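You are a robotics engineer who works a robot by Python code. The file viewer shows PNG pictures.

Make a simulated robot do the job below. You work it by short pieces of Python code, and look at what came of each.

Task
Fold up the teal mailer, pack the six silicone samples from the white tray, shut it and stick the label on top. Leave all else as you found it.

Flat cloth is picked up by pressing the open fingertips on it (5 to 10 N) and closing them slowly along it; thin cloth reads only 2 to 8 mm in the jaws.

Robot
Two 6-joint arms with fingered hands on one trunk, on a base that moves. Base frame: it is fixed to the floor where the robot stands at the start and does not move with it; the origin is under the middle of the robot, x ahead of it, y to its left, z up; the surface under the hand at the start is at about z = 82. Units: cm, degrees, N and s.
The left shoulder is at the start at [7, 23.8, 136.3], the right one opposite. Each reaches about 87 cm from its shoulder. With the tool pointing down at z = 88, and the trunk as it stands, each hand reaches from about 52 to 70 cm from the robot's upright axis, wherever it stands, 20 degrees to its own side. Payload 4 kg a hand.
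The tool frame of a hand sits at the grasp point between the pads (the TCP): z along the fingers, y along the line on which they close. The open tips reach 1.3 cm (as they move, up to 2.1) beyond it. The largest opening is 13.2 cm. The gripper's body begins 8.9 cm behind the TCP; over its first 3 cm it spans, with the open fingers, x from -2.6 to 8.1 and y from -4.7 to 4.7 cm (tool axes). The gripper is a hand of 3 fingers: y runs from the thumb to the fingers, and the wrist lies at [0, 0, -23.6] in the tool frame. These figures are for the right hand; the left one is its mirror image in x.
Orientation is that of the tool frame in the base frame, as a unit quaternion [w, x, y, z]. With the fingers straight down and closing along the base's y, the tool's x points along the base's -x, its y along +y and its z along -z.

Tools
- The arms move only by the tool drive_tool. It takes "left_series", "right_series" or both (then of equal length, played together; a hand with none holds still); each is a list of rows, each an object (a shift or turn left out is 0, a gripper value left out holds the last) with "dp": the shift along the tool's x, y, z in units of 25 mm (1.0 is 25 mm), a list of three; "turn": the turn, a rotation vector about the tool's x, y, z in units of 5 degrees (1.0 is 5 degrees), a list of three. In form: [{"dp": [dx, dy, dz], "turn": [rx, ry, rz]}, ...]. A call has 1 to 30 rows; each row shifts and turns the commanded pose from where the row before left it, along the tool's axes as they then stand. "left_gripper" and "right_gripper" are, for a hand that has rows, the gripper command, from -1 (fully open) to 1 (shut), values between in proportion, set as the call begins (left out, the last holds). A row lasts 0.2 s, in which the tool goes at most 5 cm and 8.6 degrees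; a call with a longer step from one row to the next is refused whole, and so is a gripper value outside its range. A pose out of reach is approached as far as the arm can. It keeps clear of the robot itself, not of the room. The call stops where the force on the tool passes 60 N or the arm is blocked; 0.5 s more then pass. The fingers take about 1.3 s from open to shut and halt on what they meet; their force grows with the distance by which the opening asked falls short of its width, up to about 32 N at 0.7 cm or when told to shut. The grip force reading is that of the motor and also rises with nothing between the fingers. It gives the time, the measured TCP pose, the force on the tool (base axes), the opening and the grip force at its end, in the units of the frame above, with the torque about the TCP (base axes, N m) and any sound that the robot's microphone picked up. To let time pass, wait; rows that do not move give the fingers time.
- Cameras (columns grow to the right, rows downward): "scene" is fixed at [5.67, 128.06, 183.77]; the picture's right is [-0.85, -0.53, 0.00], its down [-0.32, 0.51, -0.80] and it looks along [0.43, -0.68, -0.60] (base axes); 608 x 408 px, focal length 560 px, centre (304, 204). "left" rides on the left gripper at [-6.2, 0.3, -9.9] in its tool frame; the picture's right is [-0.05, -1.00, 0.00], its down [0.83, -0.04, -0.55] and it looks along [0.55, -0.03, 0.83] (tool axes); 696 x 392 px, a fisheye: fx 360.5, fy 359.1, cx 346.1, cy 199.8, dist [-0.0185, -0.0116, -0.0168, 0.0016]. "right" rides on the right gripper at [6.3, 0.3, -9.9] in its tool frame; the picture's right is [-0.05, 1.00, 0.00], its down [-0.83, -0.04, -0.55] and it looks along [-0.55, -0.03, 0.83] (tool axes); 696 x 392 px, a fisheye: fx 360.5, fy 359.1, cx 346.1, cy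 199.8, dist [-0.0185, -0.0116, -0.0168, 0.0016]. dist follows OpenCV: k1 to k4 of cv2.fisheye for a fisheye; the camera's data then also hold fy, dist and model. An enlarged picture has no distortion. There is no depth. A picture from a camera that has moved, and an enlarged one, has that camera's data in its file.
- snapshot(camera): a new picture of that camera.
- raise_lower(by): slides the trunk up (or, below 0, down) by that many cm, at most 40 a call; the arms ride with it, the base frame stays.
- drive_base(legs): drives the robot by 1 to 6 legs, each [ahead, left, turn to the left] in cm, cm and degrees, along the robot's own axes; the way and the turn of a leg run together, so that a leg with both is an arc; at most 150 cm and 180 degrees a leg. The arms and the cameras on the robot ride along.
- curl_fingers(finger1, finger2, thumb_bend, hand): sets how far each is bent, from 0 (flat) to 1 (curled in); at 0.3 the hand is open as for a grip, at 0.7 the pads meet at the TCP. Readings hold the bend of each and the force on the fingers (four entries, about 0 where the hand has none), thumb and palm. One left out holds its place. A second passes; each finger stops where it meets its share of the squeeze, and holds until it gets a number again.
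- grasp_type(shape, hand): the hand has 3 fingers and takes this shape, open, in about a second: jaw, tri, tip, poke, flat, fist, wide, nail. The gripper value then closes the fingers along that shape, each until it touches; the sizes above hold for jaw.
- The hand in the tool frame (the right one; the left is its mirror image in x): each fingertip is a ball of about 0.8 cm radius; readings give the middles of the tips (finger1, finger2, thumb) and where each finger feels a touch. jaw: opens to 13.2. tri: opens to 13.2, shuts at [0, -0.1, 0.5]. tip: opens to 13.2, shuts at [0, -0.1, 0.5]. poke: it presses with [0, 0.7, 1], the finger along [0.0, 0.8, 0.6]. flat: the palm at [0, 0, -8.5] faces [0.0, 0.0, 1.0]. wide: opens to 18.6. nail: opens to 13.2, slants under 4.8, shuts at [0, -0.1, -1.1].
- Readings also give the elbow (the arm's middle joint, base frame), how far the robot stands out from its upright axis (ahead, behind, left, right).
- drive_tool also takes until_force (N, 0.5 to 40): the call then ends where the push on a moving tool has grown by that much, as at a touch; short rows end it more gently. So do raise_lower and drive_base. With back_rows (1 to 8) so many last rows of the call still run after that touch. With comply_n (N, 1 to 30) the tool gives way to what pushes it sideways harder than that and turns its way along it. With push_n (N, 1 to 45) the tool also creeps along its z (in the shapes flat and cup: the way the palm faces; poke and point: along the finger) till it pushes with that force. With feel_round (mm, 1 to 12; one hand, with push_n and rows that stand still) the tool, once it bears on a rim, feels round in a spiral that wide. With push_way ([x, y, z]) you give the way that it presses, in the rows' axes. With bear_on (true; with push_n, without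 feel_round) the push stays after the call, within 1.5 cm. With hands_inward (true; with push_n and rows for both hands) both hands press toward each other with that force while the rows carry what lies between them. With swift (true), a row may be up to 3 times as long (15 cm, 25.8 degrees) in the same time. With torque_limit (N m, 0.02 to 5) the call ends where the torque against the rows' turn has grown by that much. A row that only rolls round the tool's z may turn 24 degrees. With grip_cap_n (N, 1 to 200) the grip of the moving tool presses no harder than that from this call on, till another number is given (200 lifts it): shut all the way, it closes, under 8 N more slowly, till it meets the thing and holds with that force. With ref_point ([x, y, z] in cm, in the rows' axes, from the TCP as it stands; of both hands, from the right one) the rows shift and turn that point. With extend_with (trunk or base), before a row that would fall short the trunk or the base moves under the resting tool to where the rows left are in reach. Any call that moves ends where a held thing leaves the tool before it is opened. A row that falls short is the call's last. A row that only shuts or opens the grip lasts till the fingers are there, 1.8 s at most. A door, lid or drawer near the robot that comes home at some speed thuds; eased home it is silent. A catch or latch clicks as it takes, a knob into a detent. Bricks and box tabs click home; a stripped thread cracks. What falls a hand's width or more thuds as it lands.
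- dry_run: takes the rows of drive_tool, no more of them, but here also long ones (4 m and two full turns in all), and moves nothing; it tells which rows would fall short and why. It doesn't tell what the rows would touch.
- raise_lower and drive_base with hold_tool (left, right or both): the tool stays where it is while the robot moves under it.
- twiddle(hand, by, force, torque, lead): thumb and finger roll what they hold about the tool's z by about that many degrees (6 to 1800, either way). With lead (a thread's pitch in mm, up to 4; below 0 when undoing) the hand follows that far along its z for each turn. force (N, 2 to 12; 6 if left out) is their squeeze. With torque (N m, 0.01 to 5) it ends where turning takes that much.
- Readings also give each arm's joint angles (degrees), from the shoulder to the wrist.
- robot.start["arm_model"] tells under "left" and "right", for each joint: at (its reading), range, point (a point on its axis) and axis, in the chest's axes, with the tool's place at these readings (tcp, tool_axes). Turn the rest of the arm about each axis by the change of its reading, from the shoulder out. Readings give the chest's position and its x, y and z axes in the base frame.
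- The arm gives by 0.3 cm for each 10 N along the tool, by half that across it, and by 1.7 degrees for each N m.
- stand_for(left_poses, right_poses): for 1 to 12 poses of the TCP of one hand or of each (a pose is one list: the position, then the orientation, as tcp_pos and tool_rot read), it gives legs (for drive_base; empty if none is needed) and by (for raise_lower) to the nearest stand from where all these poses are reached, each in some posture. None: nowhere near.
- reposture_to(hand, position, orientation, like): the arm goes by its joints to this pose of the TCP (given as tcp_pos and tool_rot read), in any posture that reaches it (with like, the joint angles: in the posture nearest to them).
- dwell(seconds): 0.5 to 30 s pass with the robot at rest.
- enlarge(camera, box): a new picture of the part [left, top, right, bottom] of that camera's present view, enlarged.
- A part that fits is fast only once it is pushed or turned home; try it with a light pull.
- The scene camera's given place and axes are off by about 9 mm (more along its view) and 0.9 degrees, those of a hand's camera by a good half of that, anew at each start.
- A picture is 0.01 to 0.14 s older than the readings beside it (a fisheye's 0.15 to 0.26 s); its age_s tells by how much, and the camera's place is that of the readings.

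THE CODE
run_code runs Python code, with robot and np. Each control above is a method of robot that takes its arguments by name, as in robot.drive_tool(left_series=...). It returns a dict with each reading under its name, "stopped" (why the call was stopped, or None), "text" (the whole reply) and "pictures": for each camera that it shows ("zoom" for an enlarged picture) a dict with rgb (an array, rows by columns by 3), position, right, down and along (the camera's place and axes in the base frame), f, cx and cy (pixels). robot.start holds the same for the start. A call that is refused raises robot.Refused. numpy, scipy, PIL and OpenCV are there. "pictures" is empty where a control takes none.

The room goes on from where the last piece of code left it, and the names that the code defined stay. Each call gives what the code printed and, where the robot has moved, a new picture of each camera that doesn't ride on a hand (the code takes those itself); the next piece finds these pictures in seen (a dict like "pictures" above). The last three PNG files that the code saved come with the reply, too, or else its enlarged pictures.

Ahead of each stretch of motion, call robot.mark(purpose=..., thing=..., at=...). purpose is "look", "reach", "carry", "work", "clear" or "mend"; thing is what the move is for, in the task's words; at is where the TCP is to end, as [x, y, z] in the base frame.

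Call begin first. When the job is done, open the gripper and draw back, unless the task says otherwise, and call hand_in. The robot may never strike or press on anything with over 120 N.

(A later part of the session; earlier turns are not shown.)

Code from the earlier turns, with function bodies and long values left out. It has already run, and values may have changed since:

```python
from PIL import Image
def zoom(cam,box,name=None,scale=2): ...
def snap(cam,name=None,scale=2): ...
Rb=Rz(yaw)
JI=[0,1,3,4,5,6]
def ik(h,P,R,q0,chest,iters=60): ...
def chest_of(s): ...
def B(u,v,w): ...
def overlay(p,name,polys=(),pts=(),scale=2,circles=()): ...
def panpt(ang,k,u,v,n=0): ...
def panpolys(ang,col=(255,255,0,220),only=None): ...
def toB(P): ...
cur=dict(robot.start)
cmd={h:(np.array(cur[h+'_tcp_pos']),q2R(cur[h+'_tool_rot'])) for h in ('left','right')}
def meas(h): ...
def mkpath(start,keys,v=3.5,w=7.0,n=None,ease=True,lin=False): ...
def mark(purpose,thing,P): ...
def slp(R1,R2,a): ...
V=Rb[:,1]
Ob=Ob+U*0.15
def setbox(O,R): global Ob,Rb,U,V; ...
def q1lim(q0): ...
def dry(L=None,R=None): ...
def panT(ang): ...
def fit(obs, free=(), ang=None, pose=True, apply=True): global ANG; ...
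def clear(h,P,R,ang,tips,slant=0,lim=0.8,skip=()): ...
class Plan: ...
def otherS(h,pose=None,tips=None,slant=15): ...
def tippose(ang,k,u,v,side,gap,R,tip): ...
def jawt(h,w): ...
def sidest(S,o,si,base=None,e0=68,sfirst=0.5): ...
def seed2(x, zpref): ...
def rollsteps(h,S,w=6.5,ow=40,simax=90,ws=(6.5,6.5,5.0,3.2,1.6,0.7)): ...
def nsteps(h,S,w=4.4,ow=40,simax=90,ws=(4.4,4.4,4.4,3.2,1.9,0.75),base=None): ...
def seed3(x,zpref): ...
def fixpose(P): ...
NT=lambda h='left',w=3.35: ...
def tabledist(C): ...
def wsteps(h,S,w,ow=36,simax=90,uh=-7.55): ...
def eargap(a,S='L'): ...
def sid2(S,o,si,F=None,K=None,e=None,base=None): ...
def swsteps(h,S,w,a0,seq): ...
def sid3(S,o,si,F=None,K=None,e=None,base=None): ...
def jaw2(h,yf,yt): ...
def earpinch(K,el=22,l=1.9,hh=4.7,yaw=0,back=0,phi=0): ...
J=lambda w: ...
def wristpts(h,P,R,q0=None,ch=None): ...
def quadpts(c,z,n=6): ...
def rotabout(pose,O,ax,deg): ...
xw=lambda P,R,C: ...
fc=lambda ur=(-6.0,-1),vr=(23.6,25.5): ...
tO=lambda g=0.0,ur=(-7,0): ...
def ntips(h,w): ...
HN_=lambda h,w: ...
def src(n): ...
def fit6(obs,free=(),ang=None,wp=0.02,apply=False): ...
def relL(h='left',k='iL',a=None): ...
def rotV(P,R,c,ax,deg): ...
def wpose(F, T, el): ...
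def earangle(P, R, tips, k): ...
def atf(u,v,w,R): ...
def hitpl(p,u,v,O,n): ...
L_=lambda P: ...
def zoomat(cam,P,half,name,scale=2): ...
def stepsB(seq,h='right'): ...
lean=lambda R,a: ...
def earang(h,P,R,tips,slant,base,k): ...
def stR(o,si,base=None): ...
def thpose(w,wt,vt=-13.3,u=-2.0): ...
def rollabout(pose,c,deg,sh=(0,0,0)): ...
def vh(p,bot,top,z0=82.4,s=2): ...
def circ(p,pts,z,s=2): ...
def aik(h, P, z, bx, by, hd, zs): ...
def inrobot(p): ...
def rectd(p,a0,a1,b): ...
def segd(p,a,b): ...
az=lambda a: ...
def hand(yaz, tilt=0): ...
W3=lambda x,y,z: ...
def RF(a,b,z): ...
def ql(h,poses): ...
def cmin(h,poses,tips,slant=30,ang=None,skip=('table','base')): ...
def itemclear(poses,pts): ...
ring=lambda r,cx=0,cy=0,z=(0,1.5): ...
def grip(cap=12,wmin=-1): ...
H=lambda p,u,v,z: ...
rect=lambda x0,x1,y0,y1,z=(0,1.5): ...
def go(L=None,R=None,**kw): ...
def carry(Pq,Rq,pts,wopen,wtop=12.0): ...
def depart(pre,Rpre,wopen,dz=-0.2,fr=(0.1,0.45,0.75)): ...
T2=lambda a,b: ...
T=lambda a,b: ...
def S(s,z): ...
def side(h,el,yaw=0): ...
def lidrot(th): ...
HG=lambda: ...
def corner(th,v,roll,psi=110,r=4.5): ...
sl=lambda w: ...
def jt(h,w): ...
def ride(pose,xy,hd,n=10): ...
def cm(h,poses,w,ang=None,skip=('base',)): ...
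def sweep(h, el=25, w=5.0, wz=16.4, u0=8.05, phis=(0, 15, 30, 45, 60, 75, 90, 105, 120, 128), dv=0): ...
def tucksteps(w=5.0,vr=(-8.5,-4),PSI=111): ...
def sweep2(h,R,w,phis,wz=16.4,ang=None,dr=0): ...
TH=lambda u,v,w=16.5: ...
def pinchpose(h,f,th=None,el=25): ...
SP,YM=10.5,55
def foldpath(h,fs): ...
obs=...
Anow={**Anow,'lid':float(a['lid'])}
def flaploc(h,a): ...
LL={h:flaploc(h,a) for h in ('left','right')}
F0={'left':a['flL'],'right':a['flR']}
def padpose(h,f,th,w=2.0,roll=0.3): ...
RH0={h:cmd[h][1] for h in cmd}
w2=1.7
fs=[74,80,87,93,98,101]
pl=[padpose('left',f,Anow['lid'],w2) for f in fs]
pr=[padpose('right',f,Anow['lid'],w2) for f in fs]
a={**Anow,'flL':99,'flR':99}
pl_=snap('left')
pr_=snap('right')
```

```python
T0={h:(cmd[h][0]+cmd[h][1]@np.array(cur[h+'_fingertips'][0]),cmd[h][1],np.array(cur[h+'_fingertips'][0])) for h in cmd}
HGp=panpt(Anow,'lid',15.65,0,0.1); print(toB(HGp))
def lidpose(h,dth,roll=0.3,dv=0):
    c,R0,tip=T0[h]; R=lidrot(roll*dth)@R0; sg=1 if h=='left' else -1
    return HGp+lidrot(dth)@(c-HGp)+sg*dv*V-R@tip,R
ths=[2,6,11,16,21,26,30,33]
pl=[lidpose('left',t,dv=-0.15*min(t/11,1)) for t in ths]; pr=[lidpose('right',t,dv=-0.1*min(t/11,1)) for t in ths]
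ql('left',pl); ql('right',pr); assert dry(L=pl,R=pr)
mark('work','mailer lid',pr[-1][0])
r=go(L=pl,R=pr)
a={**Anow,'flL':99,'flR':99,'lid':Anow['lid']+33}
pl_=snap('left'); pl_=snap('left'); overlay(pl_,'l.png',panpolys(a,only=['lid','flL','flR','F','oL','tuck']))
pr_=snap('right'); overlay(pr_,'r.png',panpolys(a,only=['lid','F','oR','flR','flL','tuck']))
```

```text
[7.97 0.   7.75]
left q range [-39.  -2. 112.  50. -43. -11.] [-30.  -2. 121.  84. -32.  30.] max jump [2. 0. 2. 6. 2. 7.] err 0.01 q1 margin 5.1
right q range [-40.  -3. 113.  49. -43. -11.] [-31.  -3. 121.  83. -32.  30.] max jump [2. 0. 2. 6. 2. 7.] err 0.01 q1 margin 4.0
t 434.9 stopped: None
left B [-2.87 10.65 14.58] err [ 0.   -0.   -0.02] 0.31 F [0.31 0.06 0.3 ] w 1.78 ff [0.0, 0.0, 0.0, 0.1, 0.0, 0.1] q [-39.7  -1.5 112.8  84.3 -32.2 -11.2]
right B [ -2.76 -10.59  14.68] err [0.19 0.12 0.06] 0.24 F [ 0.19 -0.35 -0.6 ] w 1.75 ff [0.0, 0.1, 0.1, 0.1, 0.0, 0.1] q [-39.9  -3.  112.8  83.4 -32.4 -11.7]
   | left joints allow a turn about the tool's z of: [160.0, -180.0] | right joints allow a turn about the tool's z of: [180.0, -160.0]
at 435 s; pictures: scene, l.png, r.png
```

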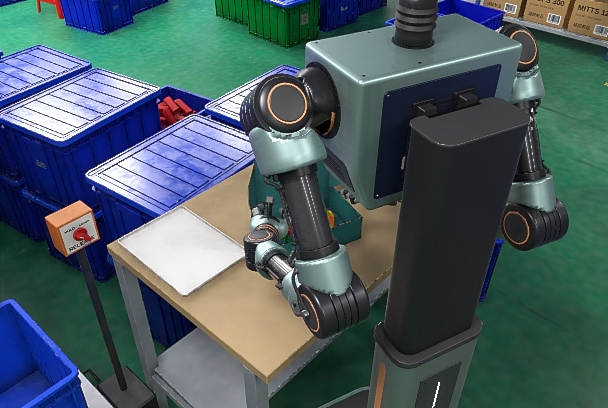

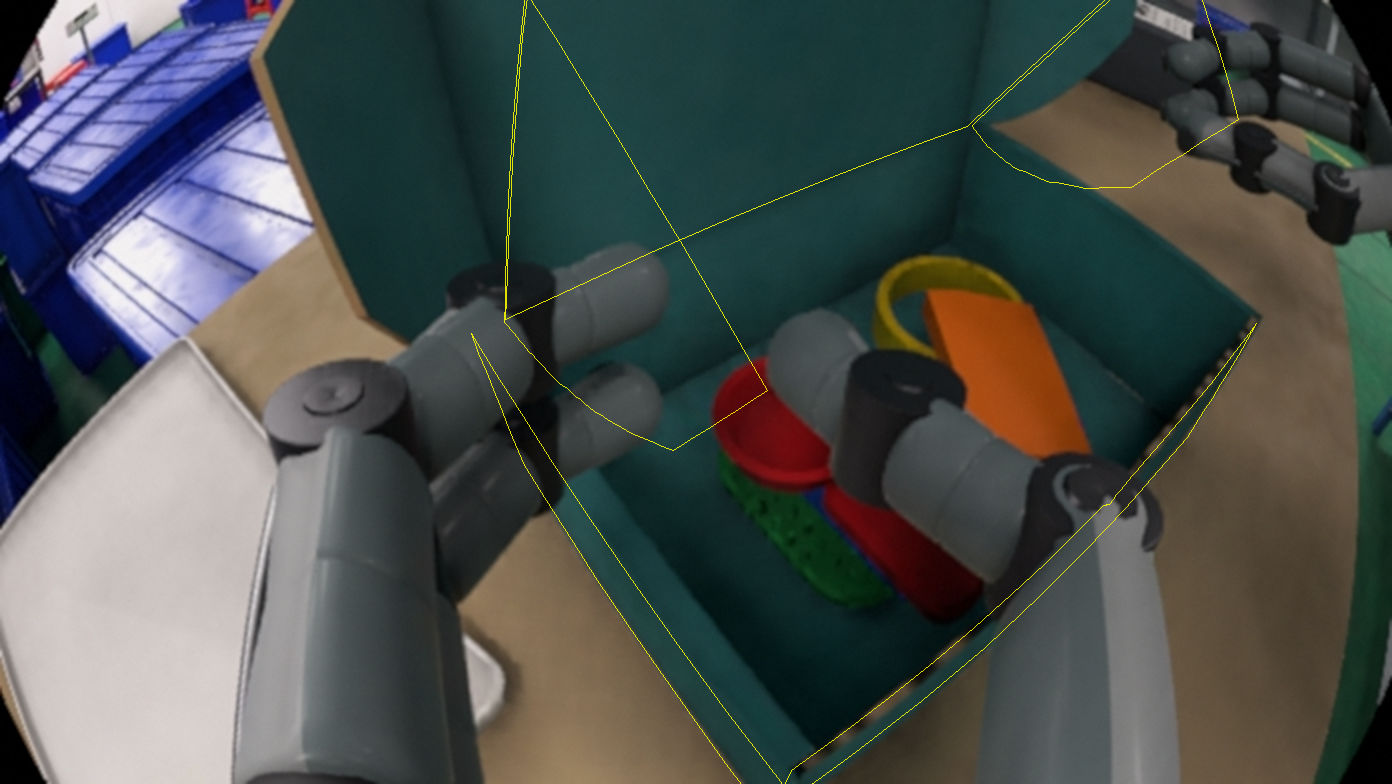

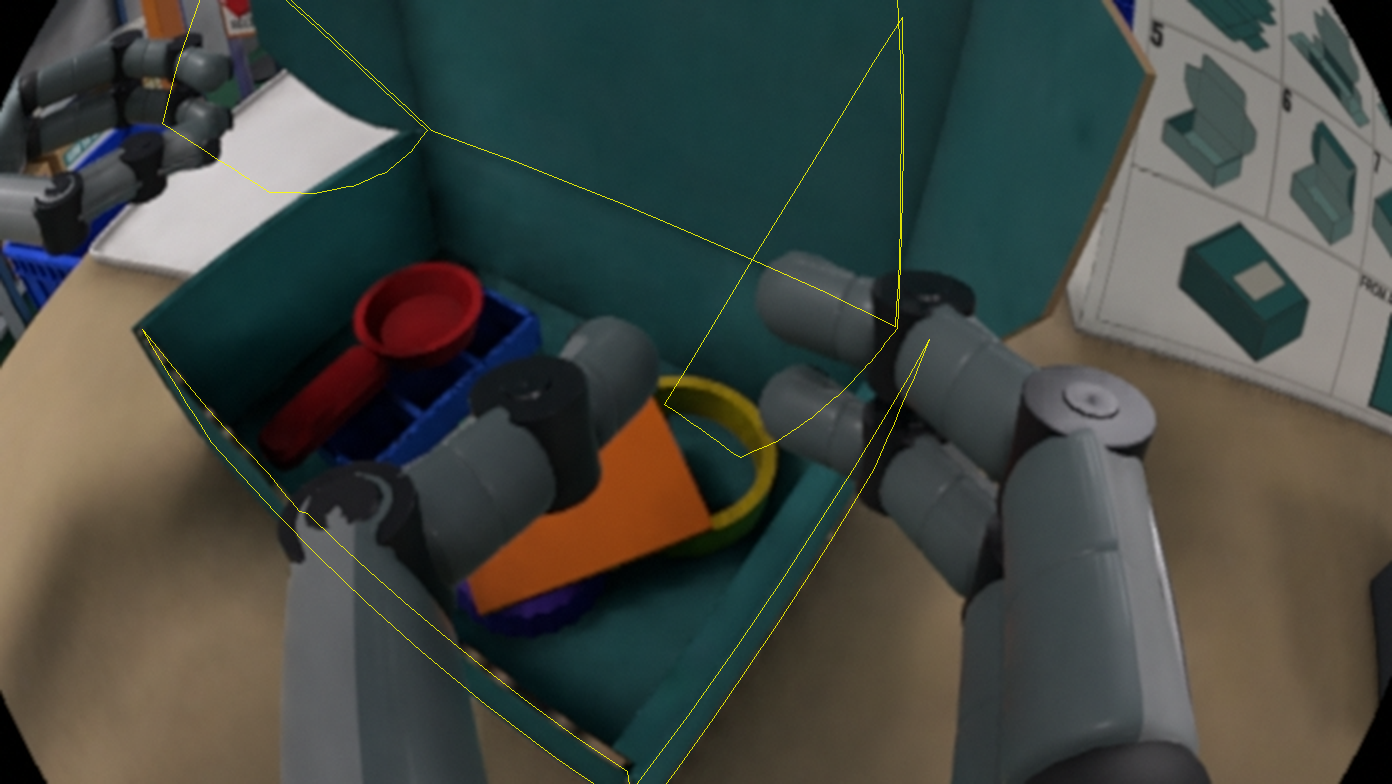

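```python
pl_=snap('left','l.png'); pr_=snap('right','r.png')
obs=[(pl_,1259,318,2,'F',-15.5,-12.35,0),(pl_,976,124,2,'lid',15.75,-11.4,0),(pl_,258,57,2,'flL',28.5,17.85,0),(pl_,360,314,2,'flL',22.4,17.85,0),
     (pr_,134,328,2,'F',-15.5,12.35,0),(pr_,425,130,2,'lid',15.75,11.4,0),(pr_,1150,74,2,'flR',28.5,-17.85,0),(pr_,1052,316,2,'flR',22.4,-17.85,0)]
a=fit(obs,('lid','flL','flR'),ang={**Anow,'flL':41,'flR':41,'lid':0},apply=True)
overlay(pl_,'l.png',panpolys(a,only=['lid','flL','flR','F','oL','tuck']));overlay(pr_,'r.png',panpolys(a,only=['lid','F','oR','flR','flL','tuck']))
```

```text
dpose [-0.22 -0.04  0.39] {'lid': -1.2, 'flL': 52.8, 'flR': 52.8} res [0.24 0.37 0.17 0.07 0.29 0.17 0.14 0.19]
at 435 s; pictures: l.png, r.png
```

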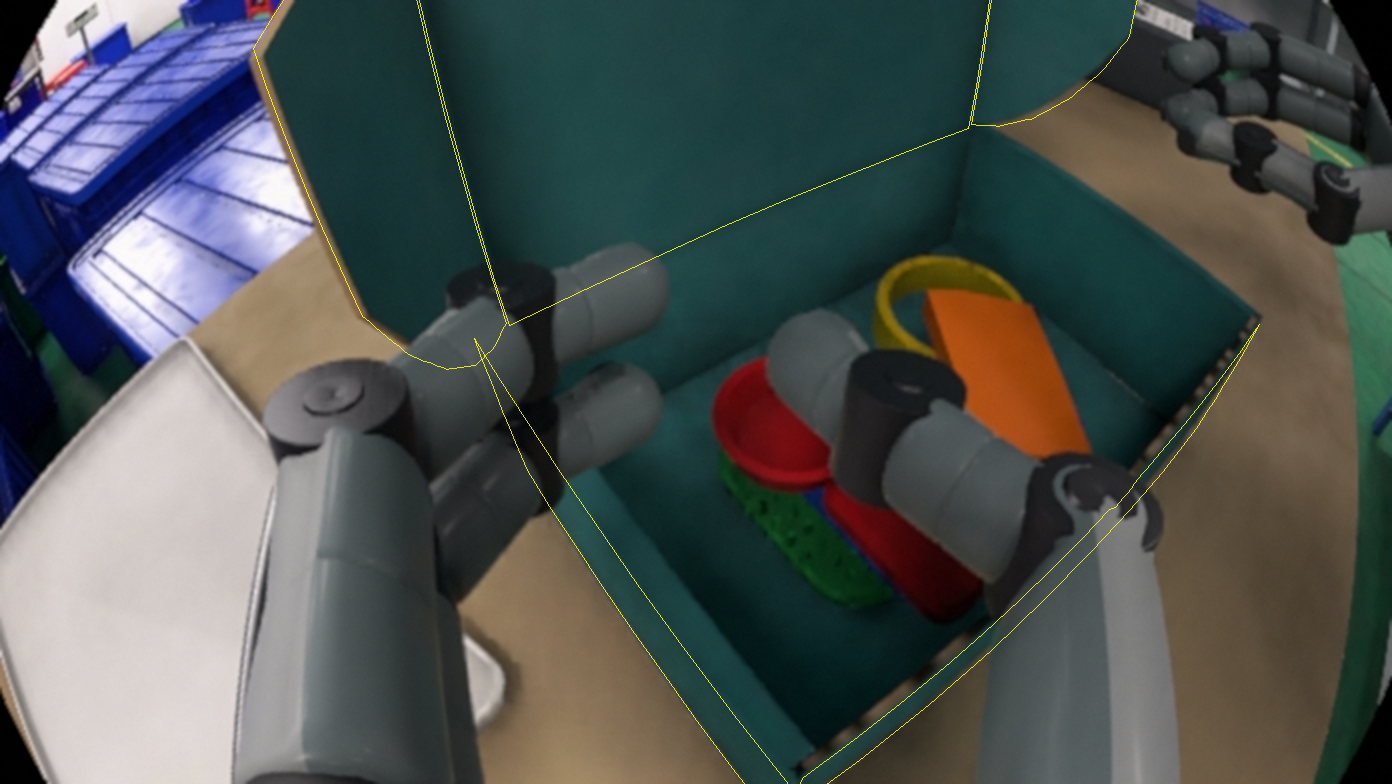

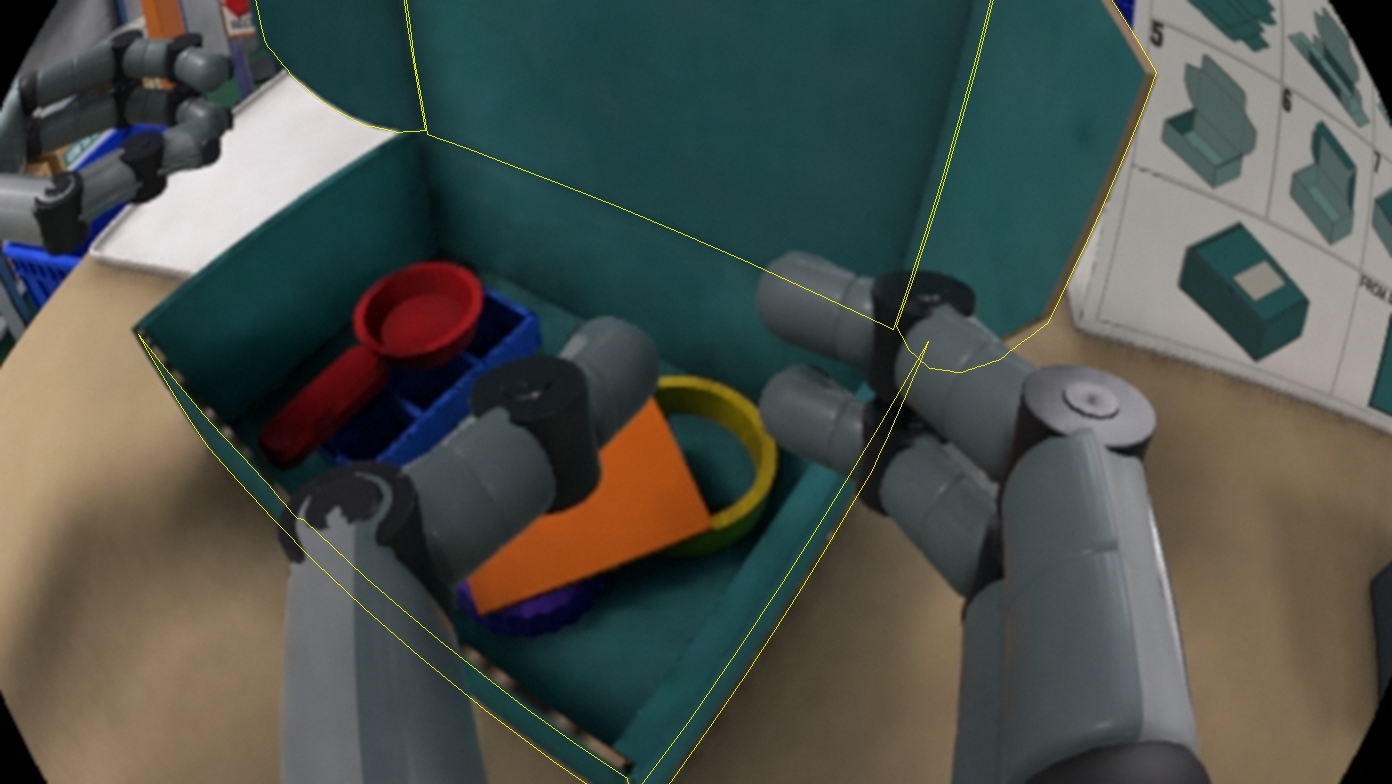

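```python
Anow={**Anow,'lid':-1.2}; A53={**Anow,'flL':53,'flR':53}
SP,RP=10.6,4.55
pth={}
for h,sg,k in (('left',1,'flL'),('right',-1,'flR')):
    R2=side(h,25,55); Pp=panpt(A53,k,15.65+SP,sg*(11.4+RP))-0.45*R2[:,2]; Pq_=panpt(A53,k,15.65+SP,sg*(11.4+RP+3.3))-0.45*R2[:,2]
    P,R=cmd[h]
    pth[h]=mkpath((P,R),[(B(-1.6,sg*14.6,17.2),slp(R,R2,0.6)),(Pq_,R2),(Pp,R2)],n=8); print(toB(Pp))
    cm(h,pth[h],3.0,ang=A53); ql(h,pth[h])
assert dry(L=pth['left'],R=pth['right'])
mark('mend','lid flaps',pth['right'][-1][0])
r=go(L=pth['left'],R=pth['right'],lg=1-3/6.6,rg=1-3/6.6)
pl_=snap('left'); pl_=snap('left'); overlay(pl_,'l.png',panpolys(A53,only=['lid','flL','flR','F','oL']))
pr_=snap('right'); overlay(pr_,'r.png',panpolys(A53,only=['lid','F','oR','flR','flL']))
```

```text
[ 4.1  14.45 18.55]
left clear {'flL': (3, 'f1tip', 0.96)}
left q range [-40.   1. 114.  54. -40.  -6.] [-28.  16. 122.  82. -31.  38.] max jump [ 3.  4.  3.  6.  3. 12.] err 0.0 q1 margin 7.5
[  4.1  -14.45  18.55]
right clear {'flR': (3, 'f1tip', 1.32)}
right q range [-40.  -0. 114.  54. -40.  -6.] [-27.  16. 122.  81. -31.  38.] max jump [ 3.  5.  3.  6.  3. 12.] err 0.0 q1 margin 6.5
t 437.6 stopped: None
left B [ 3.93 14.62 18.59] err [-0.17  0.17  0.04] 0.33 F [-0.13 -0.18  0.8 ] w 3.0 ff [0.1, 0.1, 0.0, 0.0, 0.1, 0.1] q [-28.5   9.7 119.9  55.3 -38.9  36.9]
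right B [  4.32 -14.32  18.52] err [ 0.22  0.14 -0.03] 0.5 F [0.79 0.43 0.2 ] w 3.01 ff [0.0, 0.0, 0.0, 0.0, 0.1, 0.0] q [-27.8   8.6 119.5  54.7 -39.7  36.5]
   | left joints allow a turn about the tool's z of: [210.0, -130.0] | right joints allow a turn about the tool's z of: [130.0, -210.0]
at 438 s; pictures: scene, l.png, r.png
```

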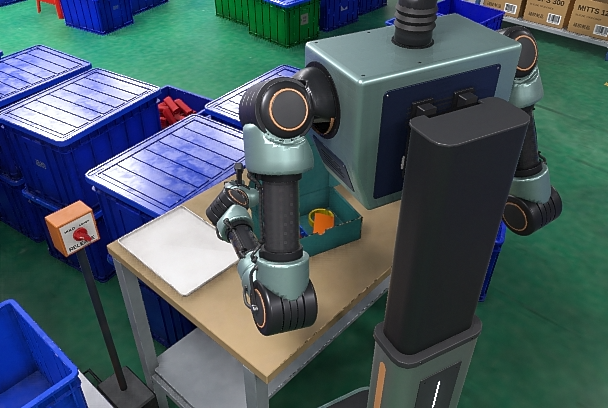

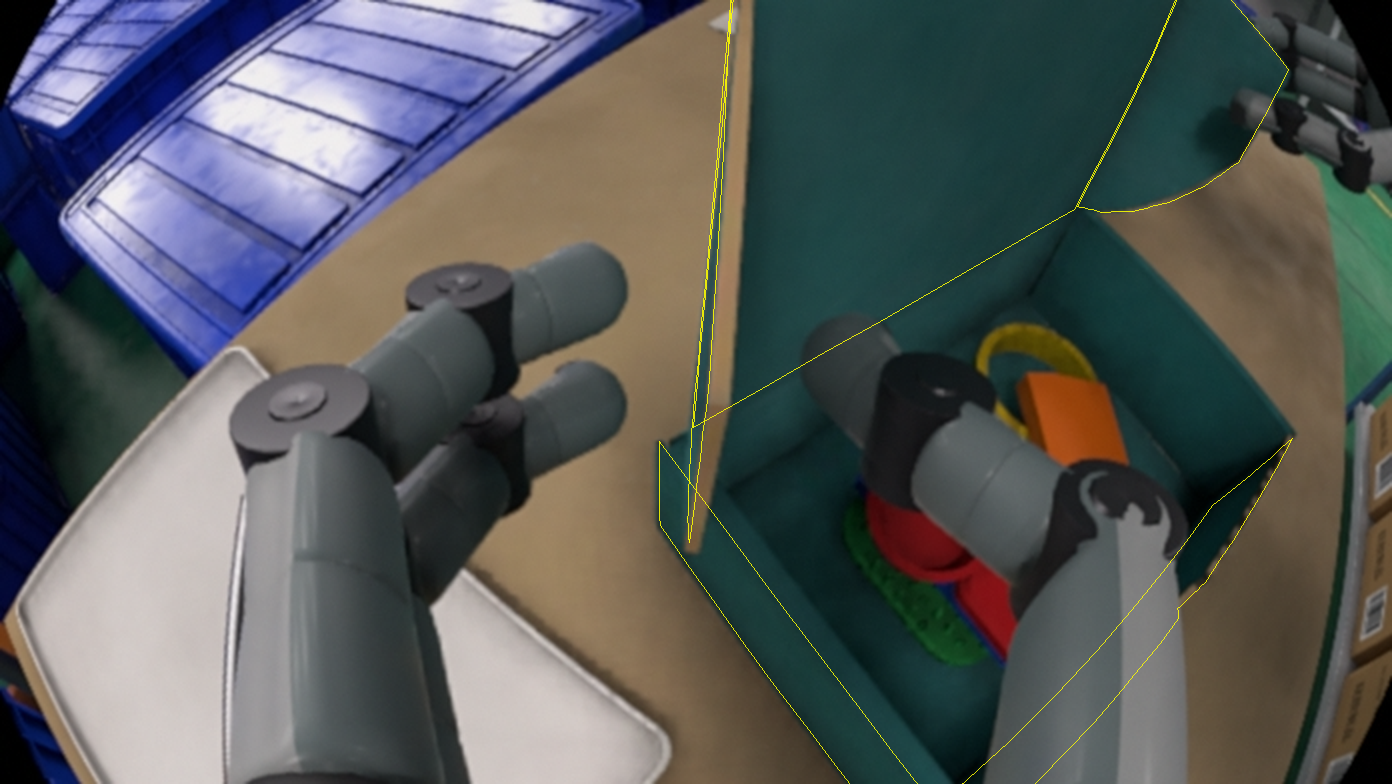

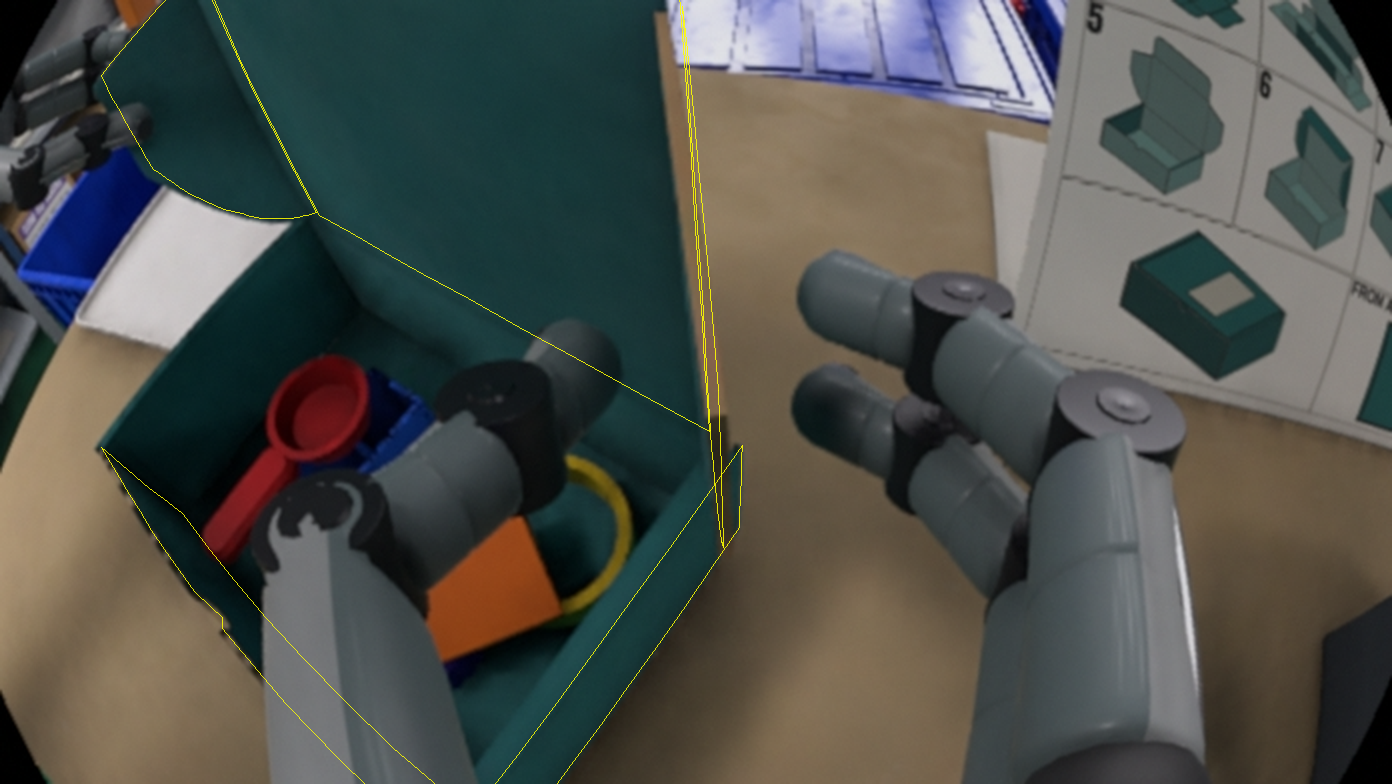

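```python
mark('reach','lid flaps',cmd['right'][0])
r=go(L=[cmd['left']]*2,R=[cmd['right']]*2,lg=1,rg=1,grip_cap_n=9)
for i in range(2):
    if min(cur['left_finger forces'][4],cur['right_finger forces'][4])<5: r=go(L=[cmd['left']],R=[cmd['right']],lg=1,rg=1)
def foldpath2(h,fs):
    k='flL' if h=='left' else 'flR'; P,R=cmd[h]; Rk,tk=panT(A53)[k]; L=Rk.T@(P+0.45*R[:,2]-tk); out=[]
    for f in fs:
        Rk,tk=panT({**Anow,k:f})[k]; out.append((tk+Rk@L-0.45*R[:,2],R))
    return out
fs=[58,68,79,90,98,102]
pl,pr=foldpath2('left',fs),foldpath2('right',fs); ql('left',pl); ql('right',pr)
if min(cur['left_finger forces'][4],cur['right_finger forces'][4])>=5 and dry(L=pl,R=pr):
    mark('work','lid flaps',pr[-1][0])
    r=go(L=pl,R=pr)
a={**Anow,'flL':97,'flR':97}
pl_=snap('left'); pl_=snap('left'); overlay(pl_,'l.png',panpolys(a,only=['lid','flL','flR','F','oL']))
pr_=snap('right'); overlay(pr_,'r.png',panpolys(a,only=['lid','F','oR','flR','flL']))
print(cur['left_fingertips'],cur['right_fingertips'])
```

```text
t 439.5 stopped: None
left B [ 3.94 14.61 18.57] err [-0.15  0.16  0.02] 0.23 F [ 0.   0.  -0.4] w 0.01 ff [3.6, 4.6, 0.1, 0.1, 8.2, 0.1] q [-28.5   9.7 119.9  55.3 -39.   36.8]
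right B [  4.31 -14.31  18.51] err [ 0.21  0.14 -0.04] 0.56 F [ 0.58 -0.02 -0.7 ] w 0.0 ff [2.7, 5.1, 0.0, 0.0, 8.2, 0.0] q [-27.8   8.6 119.5  54.7 -39.7  36.4]
   | left_mean force: [0.04, -0.07, 0.15] | left_touch: [[-1.12, 0.22, 0.5], [1.21, 0.13, 0.5], [-0.08, -0.15, 0.42]] | right_mean force: [-0.04, 0.03, 0.01] | right_touch: [[1.03, -0.01, 0.43], [-1.12, 0.12, 0.45], [-0.03, -0.11, 0.34]] | left joints allow a turn about the tool's z of: [210.0, -130.0] | right joints allow a turn about the tool's z of: [130.0, -210.0]
left q range [-29.  -2. 120.  49. -44.  32.] [-28.   8. 121.  54. -40.  37.] max jump [1. 3. 1. 2. 1. 1.] err 0.01 q1 margin 5.1
right q range [-29.  -2. 120.  48. -44.  32.] [-28.   8. 121.  53. -40.  37.] max jump [1. 3. 1. 1. 1. 1.] err 0.01 q1 margin 4.6
t 441.1 stopped: None
left B [ 2.98 11.33 18.78] err [-0.22  0.54  0.23] 1.7 F [-0.53 17.84 -1.7 ] w 0.14 ff [24.6, 5.1, 0.1, 0.0, 11.8, 0.1] q [-30.8  -1.8 122.1  47.9 -42.1  33.1]
right B [  3.17 -11.19  18.78] err [-0.03 -0.41  0.23] 1.93 F [ -0.89 -18.16   1.6 ] w 0.07 ff [19.5, 12.3, 0.1, 0.0, 13.4, 0.1] q [-30.2  -2.5 121.5  47.9 -42.4  32.7]
   | left_touch: [[-1.68, 1.54, 1.45], [0.71, 0.81, 1.43], [0.16, -0.8, -0.8]] | right_touch: [[1.67, 1.38, 1.54], [-0.64, 0.82, 1.51], [-0.1, -0.99, -0.94]] | left joints allow a turn about the tool's z of: [200.0, -140.0] | right joints allow a turn about the tool's z of: [140.0, -200.0]
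[[-1.19, 1.69, 0.66], [1.15, 1.05, 0.62], [0.01, -0.82, 0.43]] [[1.19, 1.61, 0.6], [-1.23, 0.86, 0.66], [-0.04, -0.95, 0.51]]
at 441 s; pictures: scene, l.png, r.png
```

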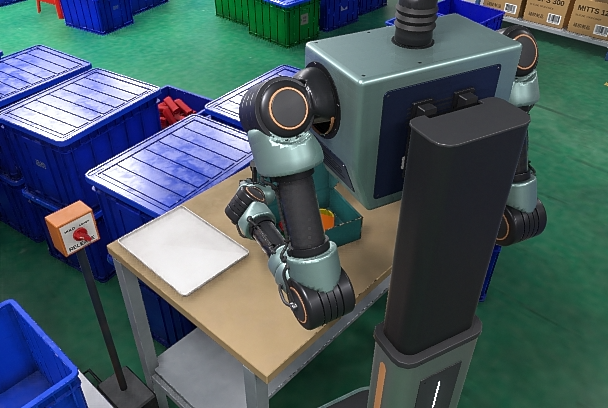

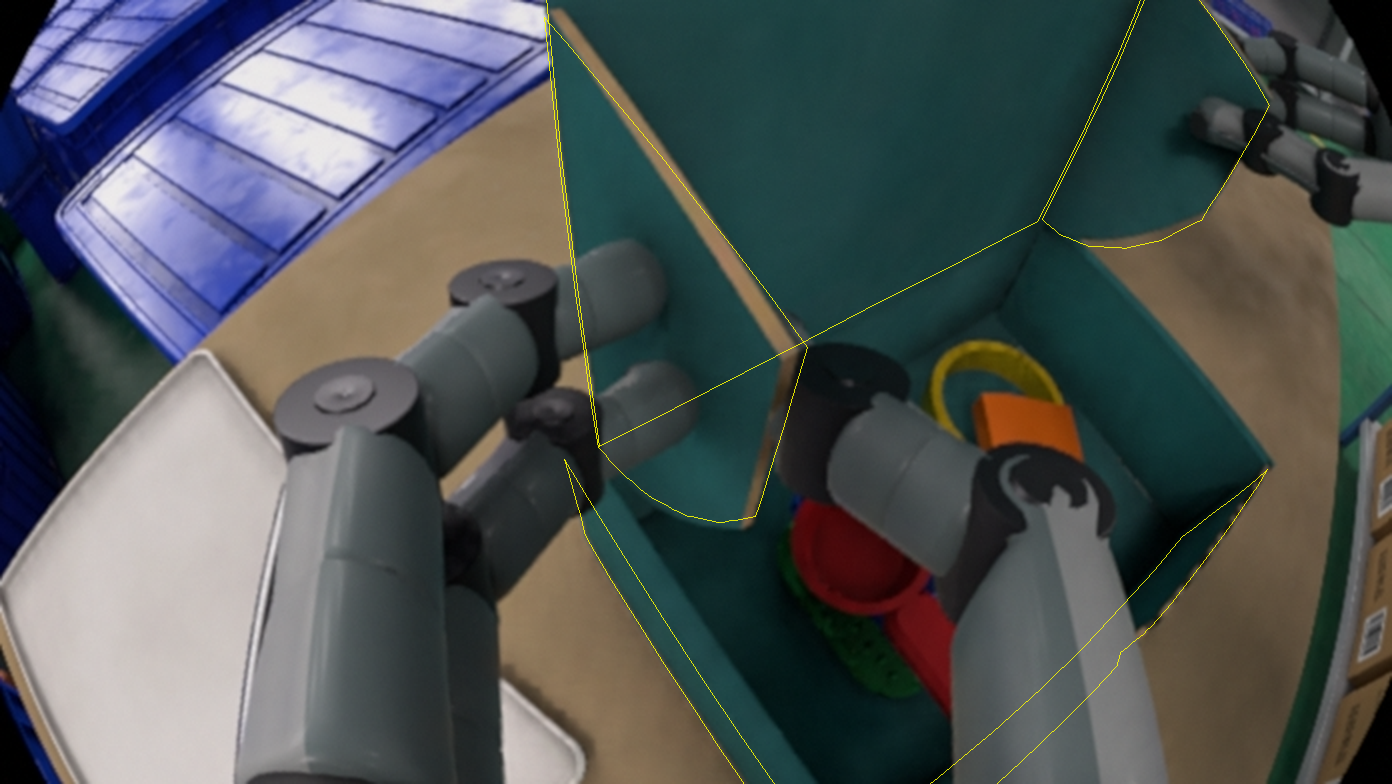

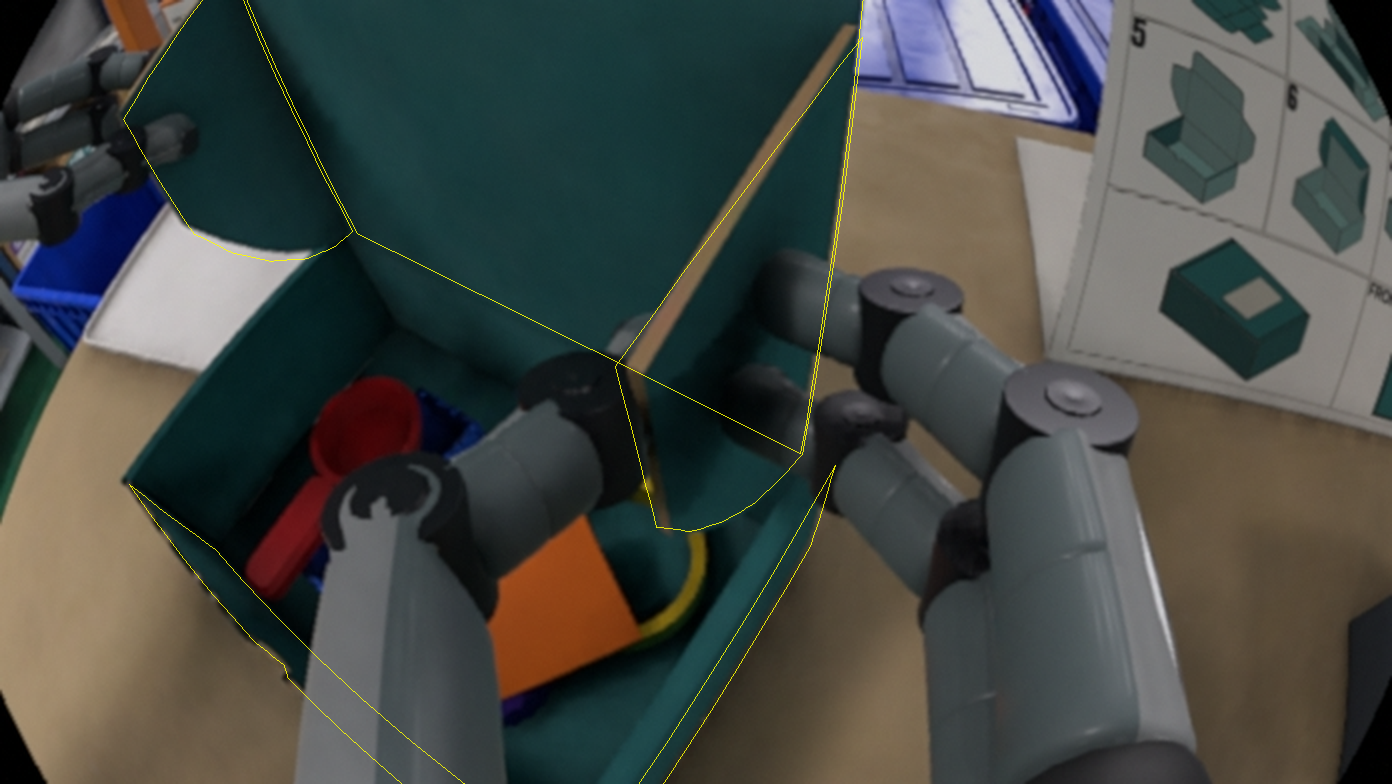

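```python
HGp=panpt(Anow,'lid',15.65,0,0.1)
T0={h:(cmd[h][0]+cmd[h][1]@np.array([0,-0.3,0.1]),cmd[h][1],np.array([0,-0.3,0.1])) for h in cmd}
for roll in (1.0,0.85):
  for h in ('left','right'):
    q=np.array(cur[h+'_joint angles']); ch=chest_of(cur)
    for t in (10,20,30,40,46):
        P,R=lidpose(h,t,roll); q,e,m=ik(h,P,R,q,ch); a={**Anow,'flL':94,'flR':94,'lid':Anow['lid']+t}
        if t>=30: print(roll,h[0],t,toB(P).round(1),'wrist',toB(P-23.6*R[:,2]).round(0),q[JI].round(0),round(e,2),'q1m %.0f'%(q[1]-q1lim(q[0])),clear(h,P,R,a,cur[h+'_fingertips'],40,2.0,('flL','flR')))
```

```text
1.0 l 30 [-1.6 10.8 14.7] wrist [-22.  23.  15.] [-34.  -1.  96. 126. -41. -62.] 0.0 q1m 6 {}
1.0 l 40 [-2.6 10.8 13. ] wrist [-22.  23.   9.] [-29.  -1.  82. 140. -54. -81.] 0.0 q1m 6 {'sL': ('thp', 1.99)}
1.0 l 46 [-3.1 10.8 11.8] wrist [-22.  23.   6.] [-25.  -1.  72. 144. -64. -89.] 0.0 q1m 6 {'F': ('thPIP', 0.34), 'eFL': ('thp', 1.32), 'oL': ('thp', 1.18), 'sL': ('thp', 0.89), 'iL': ('thp', 0.88), 'table': ('wrist', 0.55)}
1.0 r 30 [ -1.6 -10.8  14.7] wrist [-22. -23.  15.] [-34.  -1.  96. 126. -41. -62.] 0.0 q1m 6 {}
1.0 r 40 [ -2.6 -10.8  13. ] wrist [-22. -23.   9.] [-29.  -1.  82. 139. -54. -81.] 0.0 q1m 6 {'sR': ('thp', 1.95), 'iR': ('thp', 2.0)}
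1.0 r 46 [ -3.1 -10.8  11.8] wrist [-22. -23.   6.] [-25.  -1.  72. 144. -64. -89.] 0.0 q1m 6 {'F': ('thPIP', 0.34), 'eFR': ('thp', 1.26), 'oR': ('thp', 1.12), 'sR': ('thp', 0.83), 'iR': ('thp', 0.82), 'table': ('wrist', 2.0)}
0.85 l 30 [-1.6 10.8 14.7] wrist [-22.  23.  16.] [-35.  -1. 100. 119. -37. -53.] 0.01 q1m 6 {}
0.85 l 40 [-2.6 10.8 13. ] wrist [-23.  23.  11.] [-32.  -1.  88. 134. -47. -73.] 0.0 q1m 6 {}
0.85 l 46 [-3.1 10.8 11.8] wrist [-23.  23.   9.] [-29.  -1.  80. 140. -55. -82.] 0.0 q1m 6 {'F': ('thPIP', 1.03), 'eFL': ('thp', 1.98), 'oL': ('thp', 1.74), 'sL': ('thPIP', 1.49), 'iL': ('thPIP', 1.48)}
0.85 r 30 [ -1.6 -10.8  14.7] wrist [-22. -23.  16.] [-35.  -1. 100. 118. -37. -52.] 0.01 q1m 6 {}
0.85 r 40 [ -2.6 -10.8  13. ] wrist [-23. -23.  11.] [-32.  -1.  88. 134. -47. -72.] 0.0 q1m 6 {}
0.85 r 46 [ -3.1 -10.8  11.8] wrist [-23. -23.   9.] [-29.  -1.  80. 140. -55. -81.] 0.0 q1m 6 {'F': ('thPIP', 1.02), 'eFR': ('thp', 1.92), 'oR': ('thp', 1.68), 'sR': ('thPIP', 1.43), 'iR': ('thPIP', 1.43)}
at 441 s; pictures: none, as the robot has not moved
```

```python
ths=[2,6,11,16,21,26,31,36,40,42]
pl=[lidpose('left',t,0.88) for t in ths]; pr=[lidpose('right',t,0.88) for t in ths]
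ql('left',pl); ql('right',pr); assert dry(L=pl,R=pr)
mark('work','mailer lid',pr[-1][0])
r=go(L=pl,R=pr)
a={**Anow,'flL':94,'flR':94,'lid':Anow['lid']+42}
pl_=snap('left'); pl_=snap('left'); overlay(pl_,'l.png',panpolys(a,only=['lid','flL','flR','F','oL','tuck']))
pr_=snap('right'); overlay(pr_,'r.png',panpolys(a,only=['lid','F','oR','flR','flL','tuck']))
pb=zoom('scene',[225,140,385,275]); overlay(pb,'s.png',panpolys(a,only=['lid','F','oR','flR','flL','tuck']))
```

```text
left q range [-36.  -2.  84.  52. -51. -78.] [-30.  -1. 120. 138. -32.  28.] max jump [ 2.  0.  6. 14.  5. 17.] err 0.01 q1 margin 5.2
right q range [-36.  -2.  84.  51. -51. -77.] [-30.  -1. 120. 137. -32.  28.] max jump [ 2.  0.  6. 14.  5. 17.] err 0.01 q1 margin 4.6
t 443.4 stopped: None
left B [-3.15 11.17 12.8 ] err [-0.35  0.39  0.22] 1.58 F [-1.54 13.64  2.  ] w 0.15 ff [16.8, 5.6, 0.0, 0.0, 9.1, 0.0] q [-31.3  -1.   84.6 140.1 -52.2 -79.6]
right B [ -2.98 -11.04  12.95] err [-0.18 -0.25  0.37] 2.05 F [ -2.62 -14.78   4.7 ] w 0.07 ff [17.0, 7.9, 0.1, 0.1, 10.2, 0.1] q [-31.   -1.6  84.7 139.6 -51.8 -79.2]
   | left_touch: [[-1.58, 1.76, 1.54], [0.77, 0.88, 1.35], [0.06, -0.82, -0.86]] | right_touch: [[1.61, 1.63, 1.55], [-0.72, 0.8, 1.52], [-0.16, -0.91, -0.89]] | left joints allow a turn about the tool's z of: [90.0, -250.0] | right joints allow a turn about the tool's z of: [250.0, -90.0]
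at 443 s; pictures: scene, l.png, r.png, s.png
```

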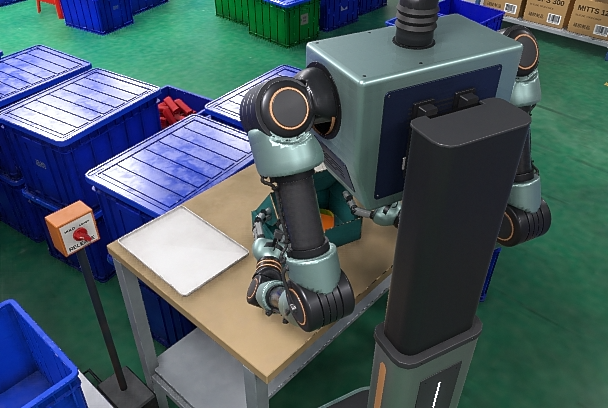

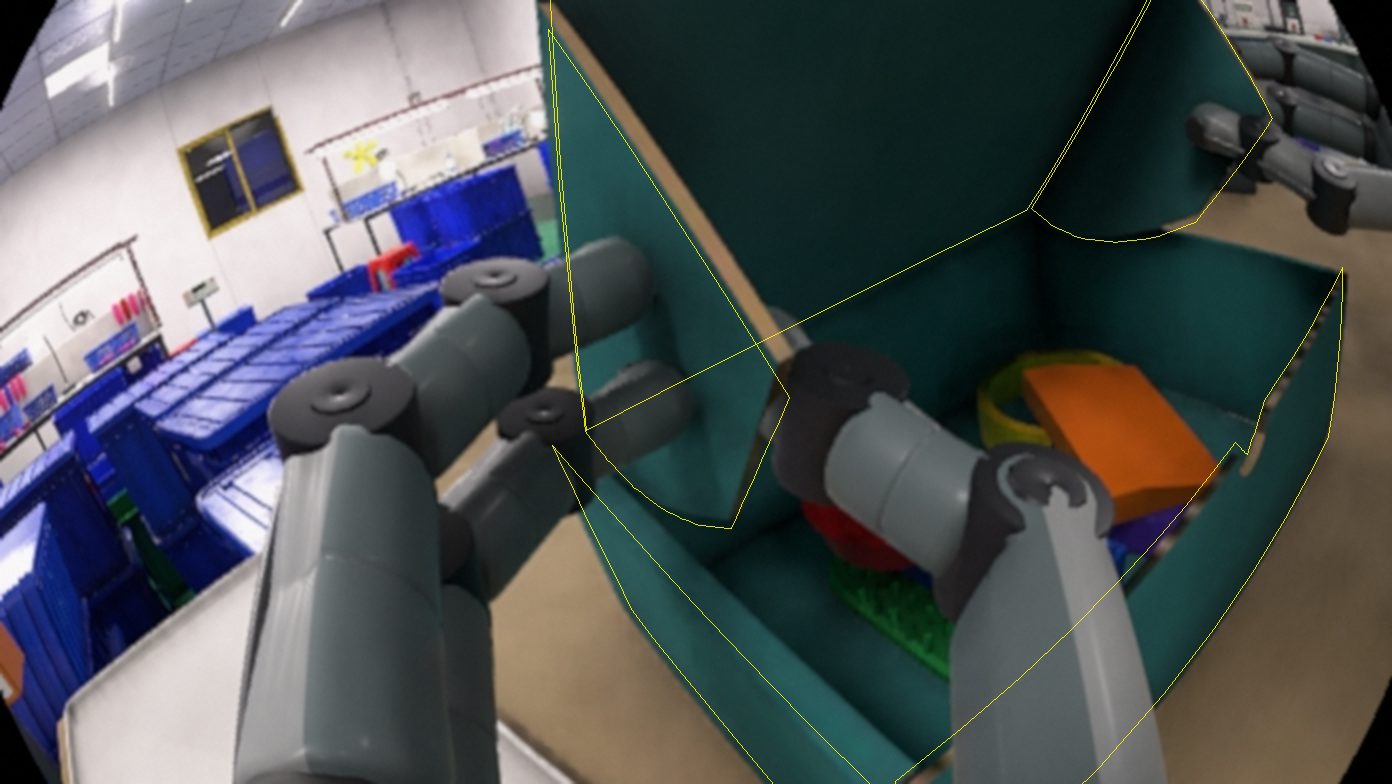

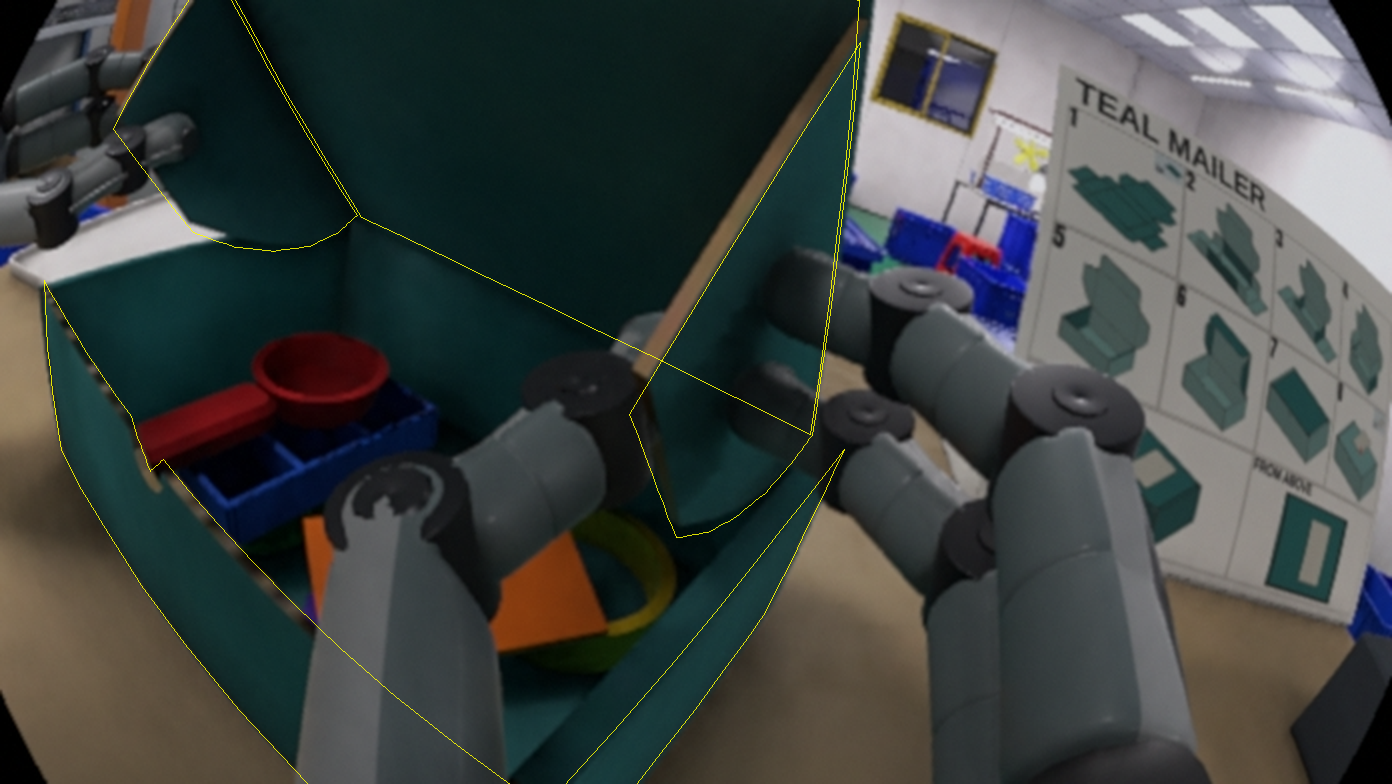

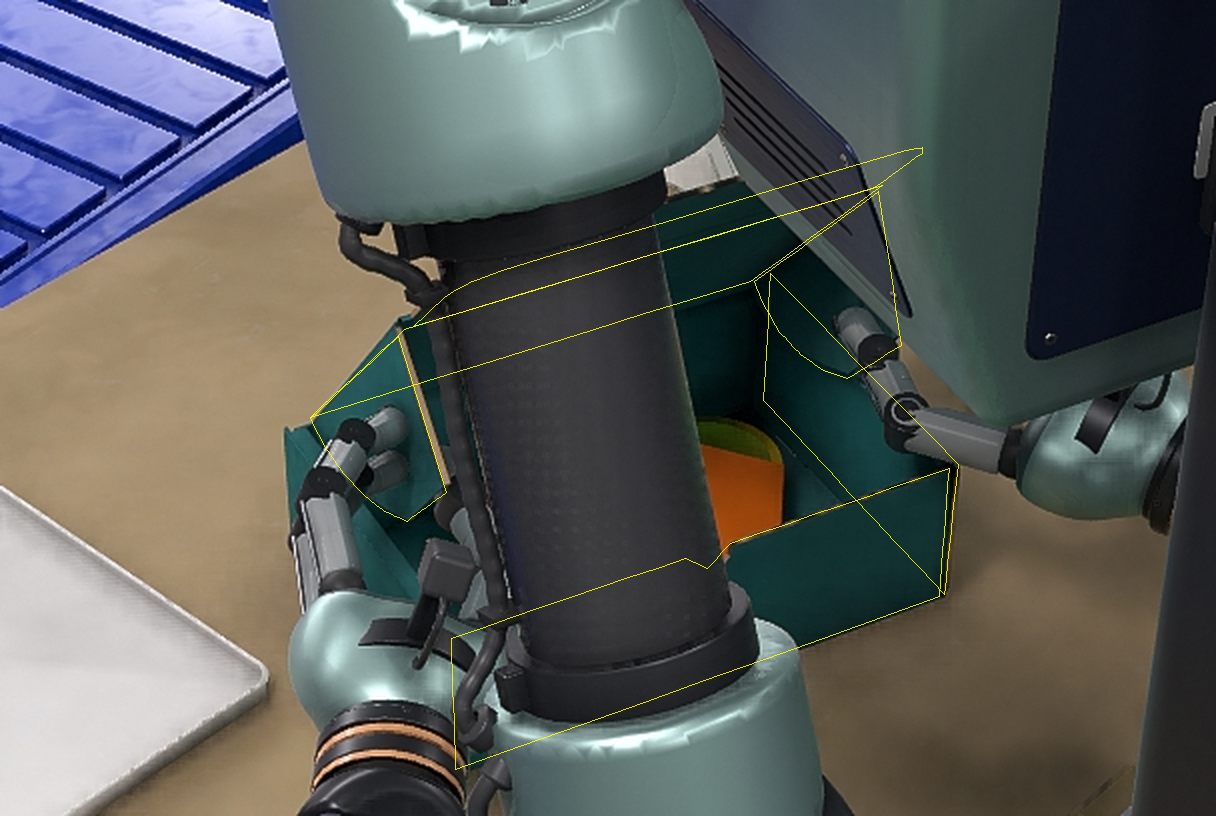

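```python
z1=zoom('left',[490,60,640,150],'a.png',1.5); z2=zoom('right',[50,60,200,150],'b.png',1.5)
for nm in ('a.png','b.png'):
    im=np.array(Image.open(nm)).astype(float); Image.fromarray(np.clip(255*(im/255)**0.55,0,255).astype(np.uint8)).save(nm)
obs=[(pl_,1345,272,2,'F',-15.5,-12.35,0),(pl_,1273,118,2,'flR',28.5,-17.85,0),(pl_,782,368,2,'flL',28.5,17.85,0),(pl_,548,5,2,'flL',30.75,11.4,0),(pl_,1250,474,2,'F',-14.5,0,0),
     (pr_,42,283,2,'F',-15.5,12.35,0),(pr_,116,128,2,'flL',28.5,17.85,0),(pr_,641,380,2,'flR',28.5,-17.85,0),(pr_,860,20,2,'flR',30.75,-11.4,0),(pr_,153,490,2,'F',-14.5,0,0),
     (pb,944,597,2,'base',-8.2,-12.45,-0.1),(pb,402,320,2,'lid',30.75,11.4,0)]
a=fit(obs,('lid','flL','flR'),ang={**Anow,'flL':94,'flR':94,'lid':40},apply=True); print(cur['left_torque'],cur['right_torque'])
```

```text
dpose [-0.11 -0.07 -0.07] {'lid': 39.4, 'flL': 94.4, 'flR': 95.1} res [0.21 0.3  0.1  0.21 0.48 0.1  0.29 0.18 0.27 0.42 0.15 0.26]
[-0.45, 0.0, 0.49] [0.23, -0.42, -0.51]
at 443 s; pictures: a.png, b.png
```

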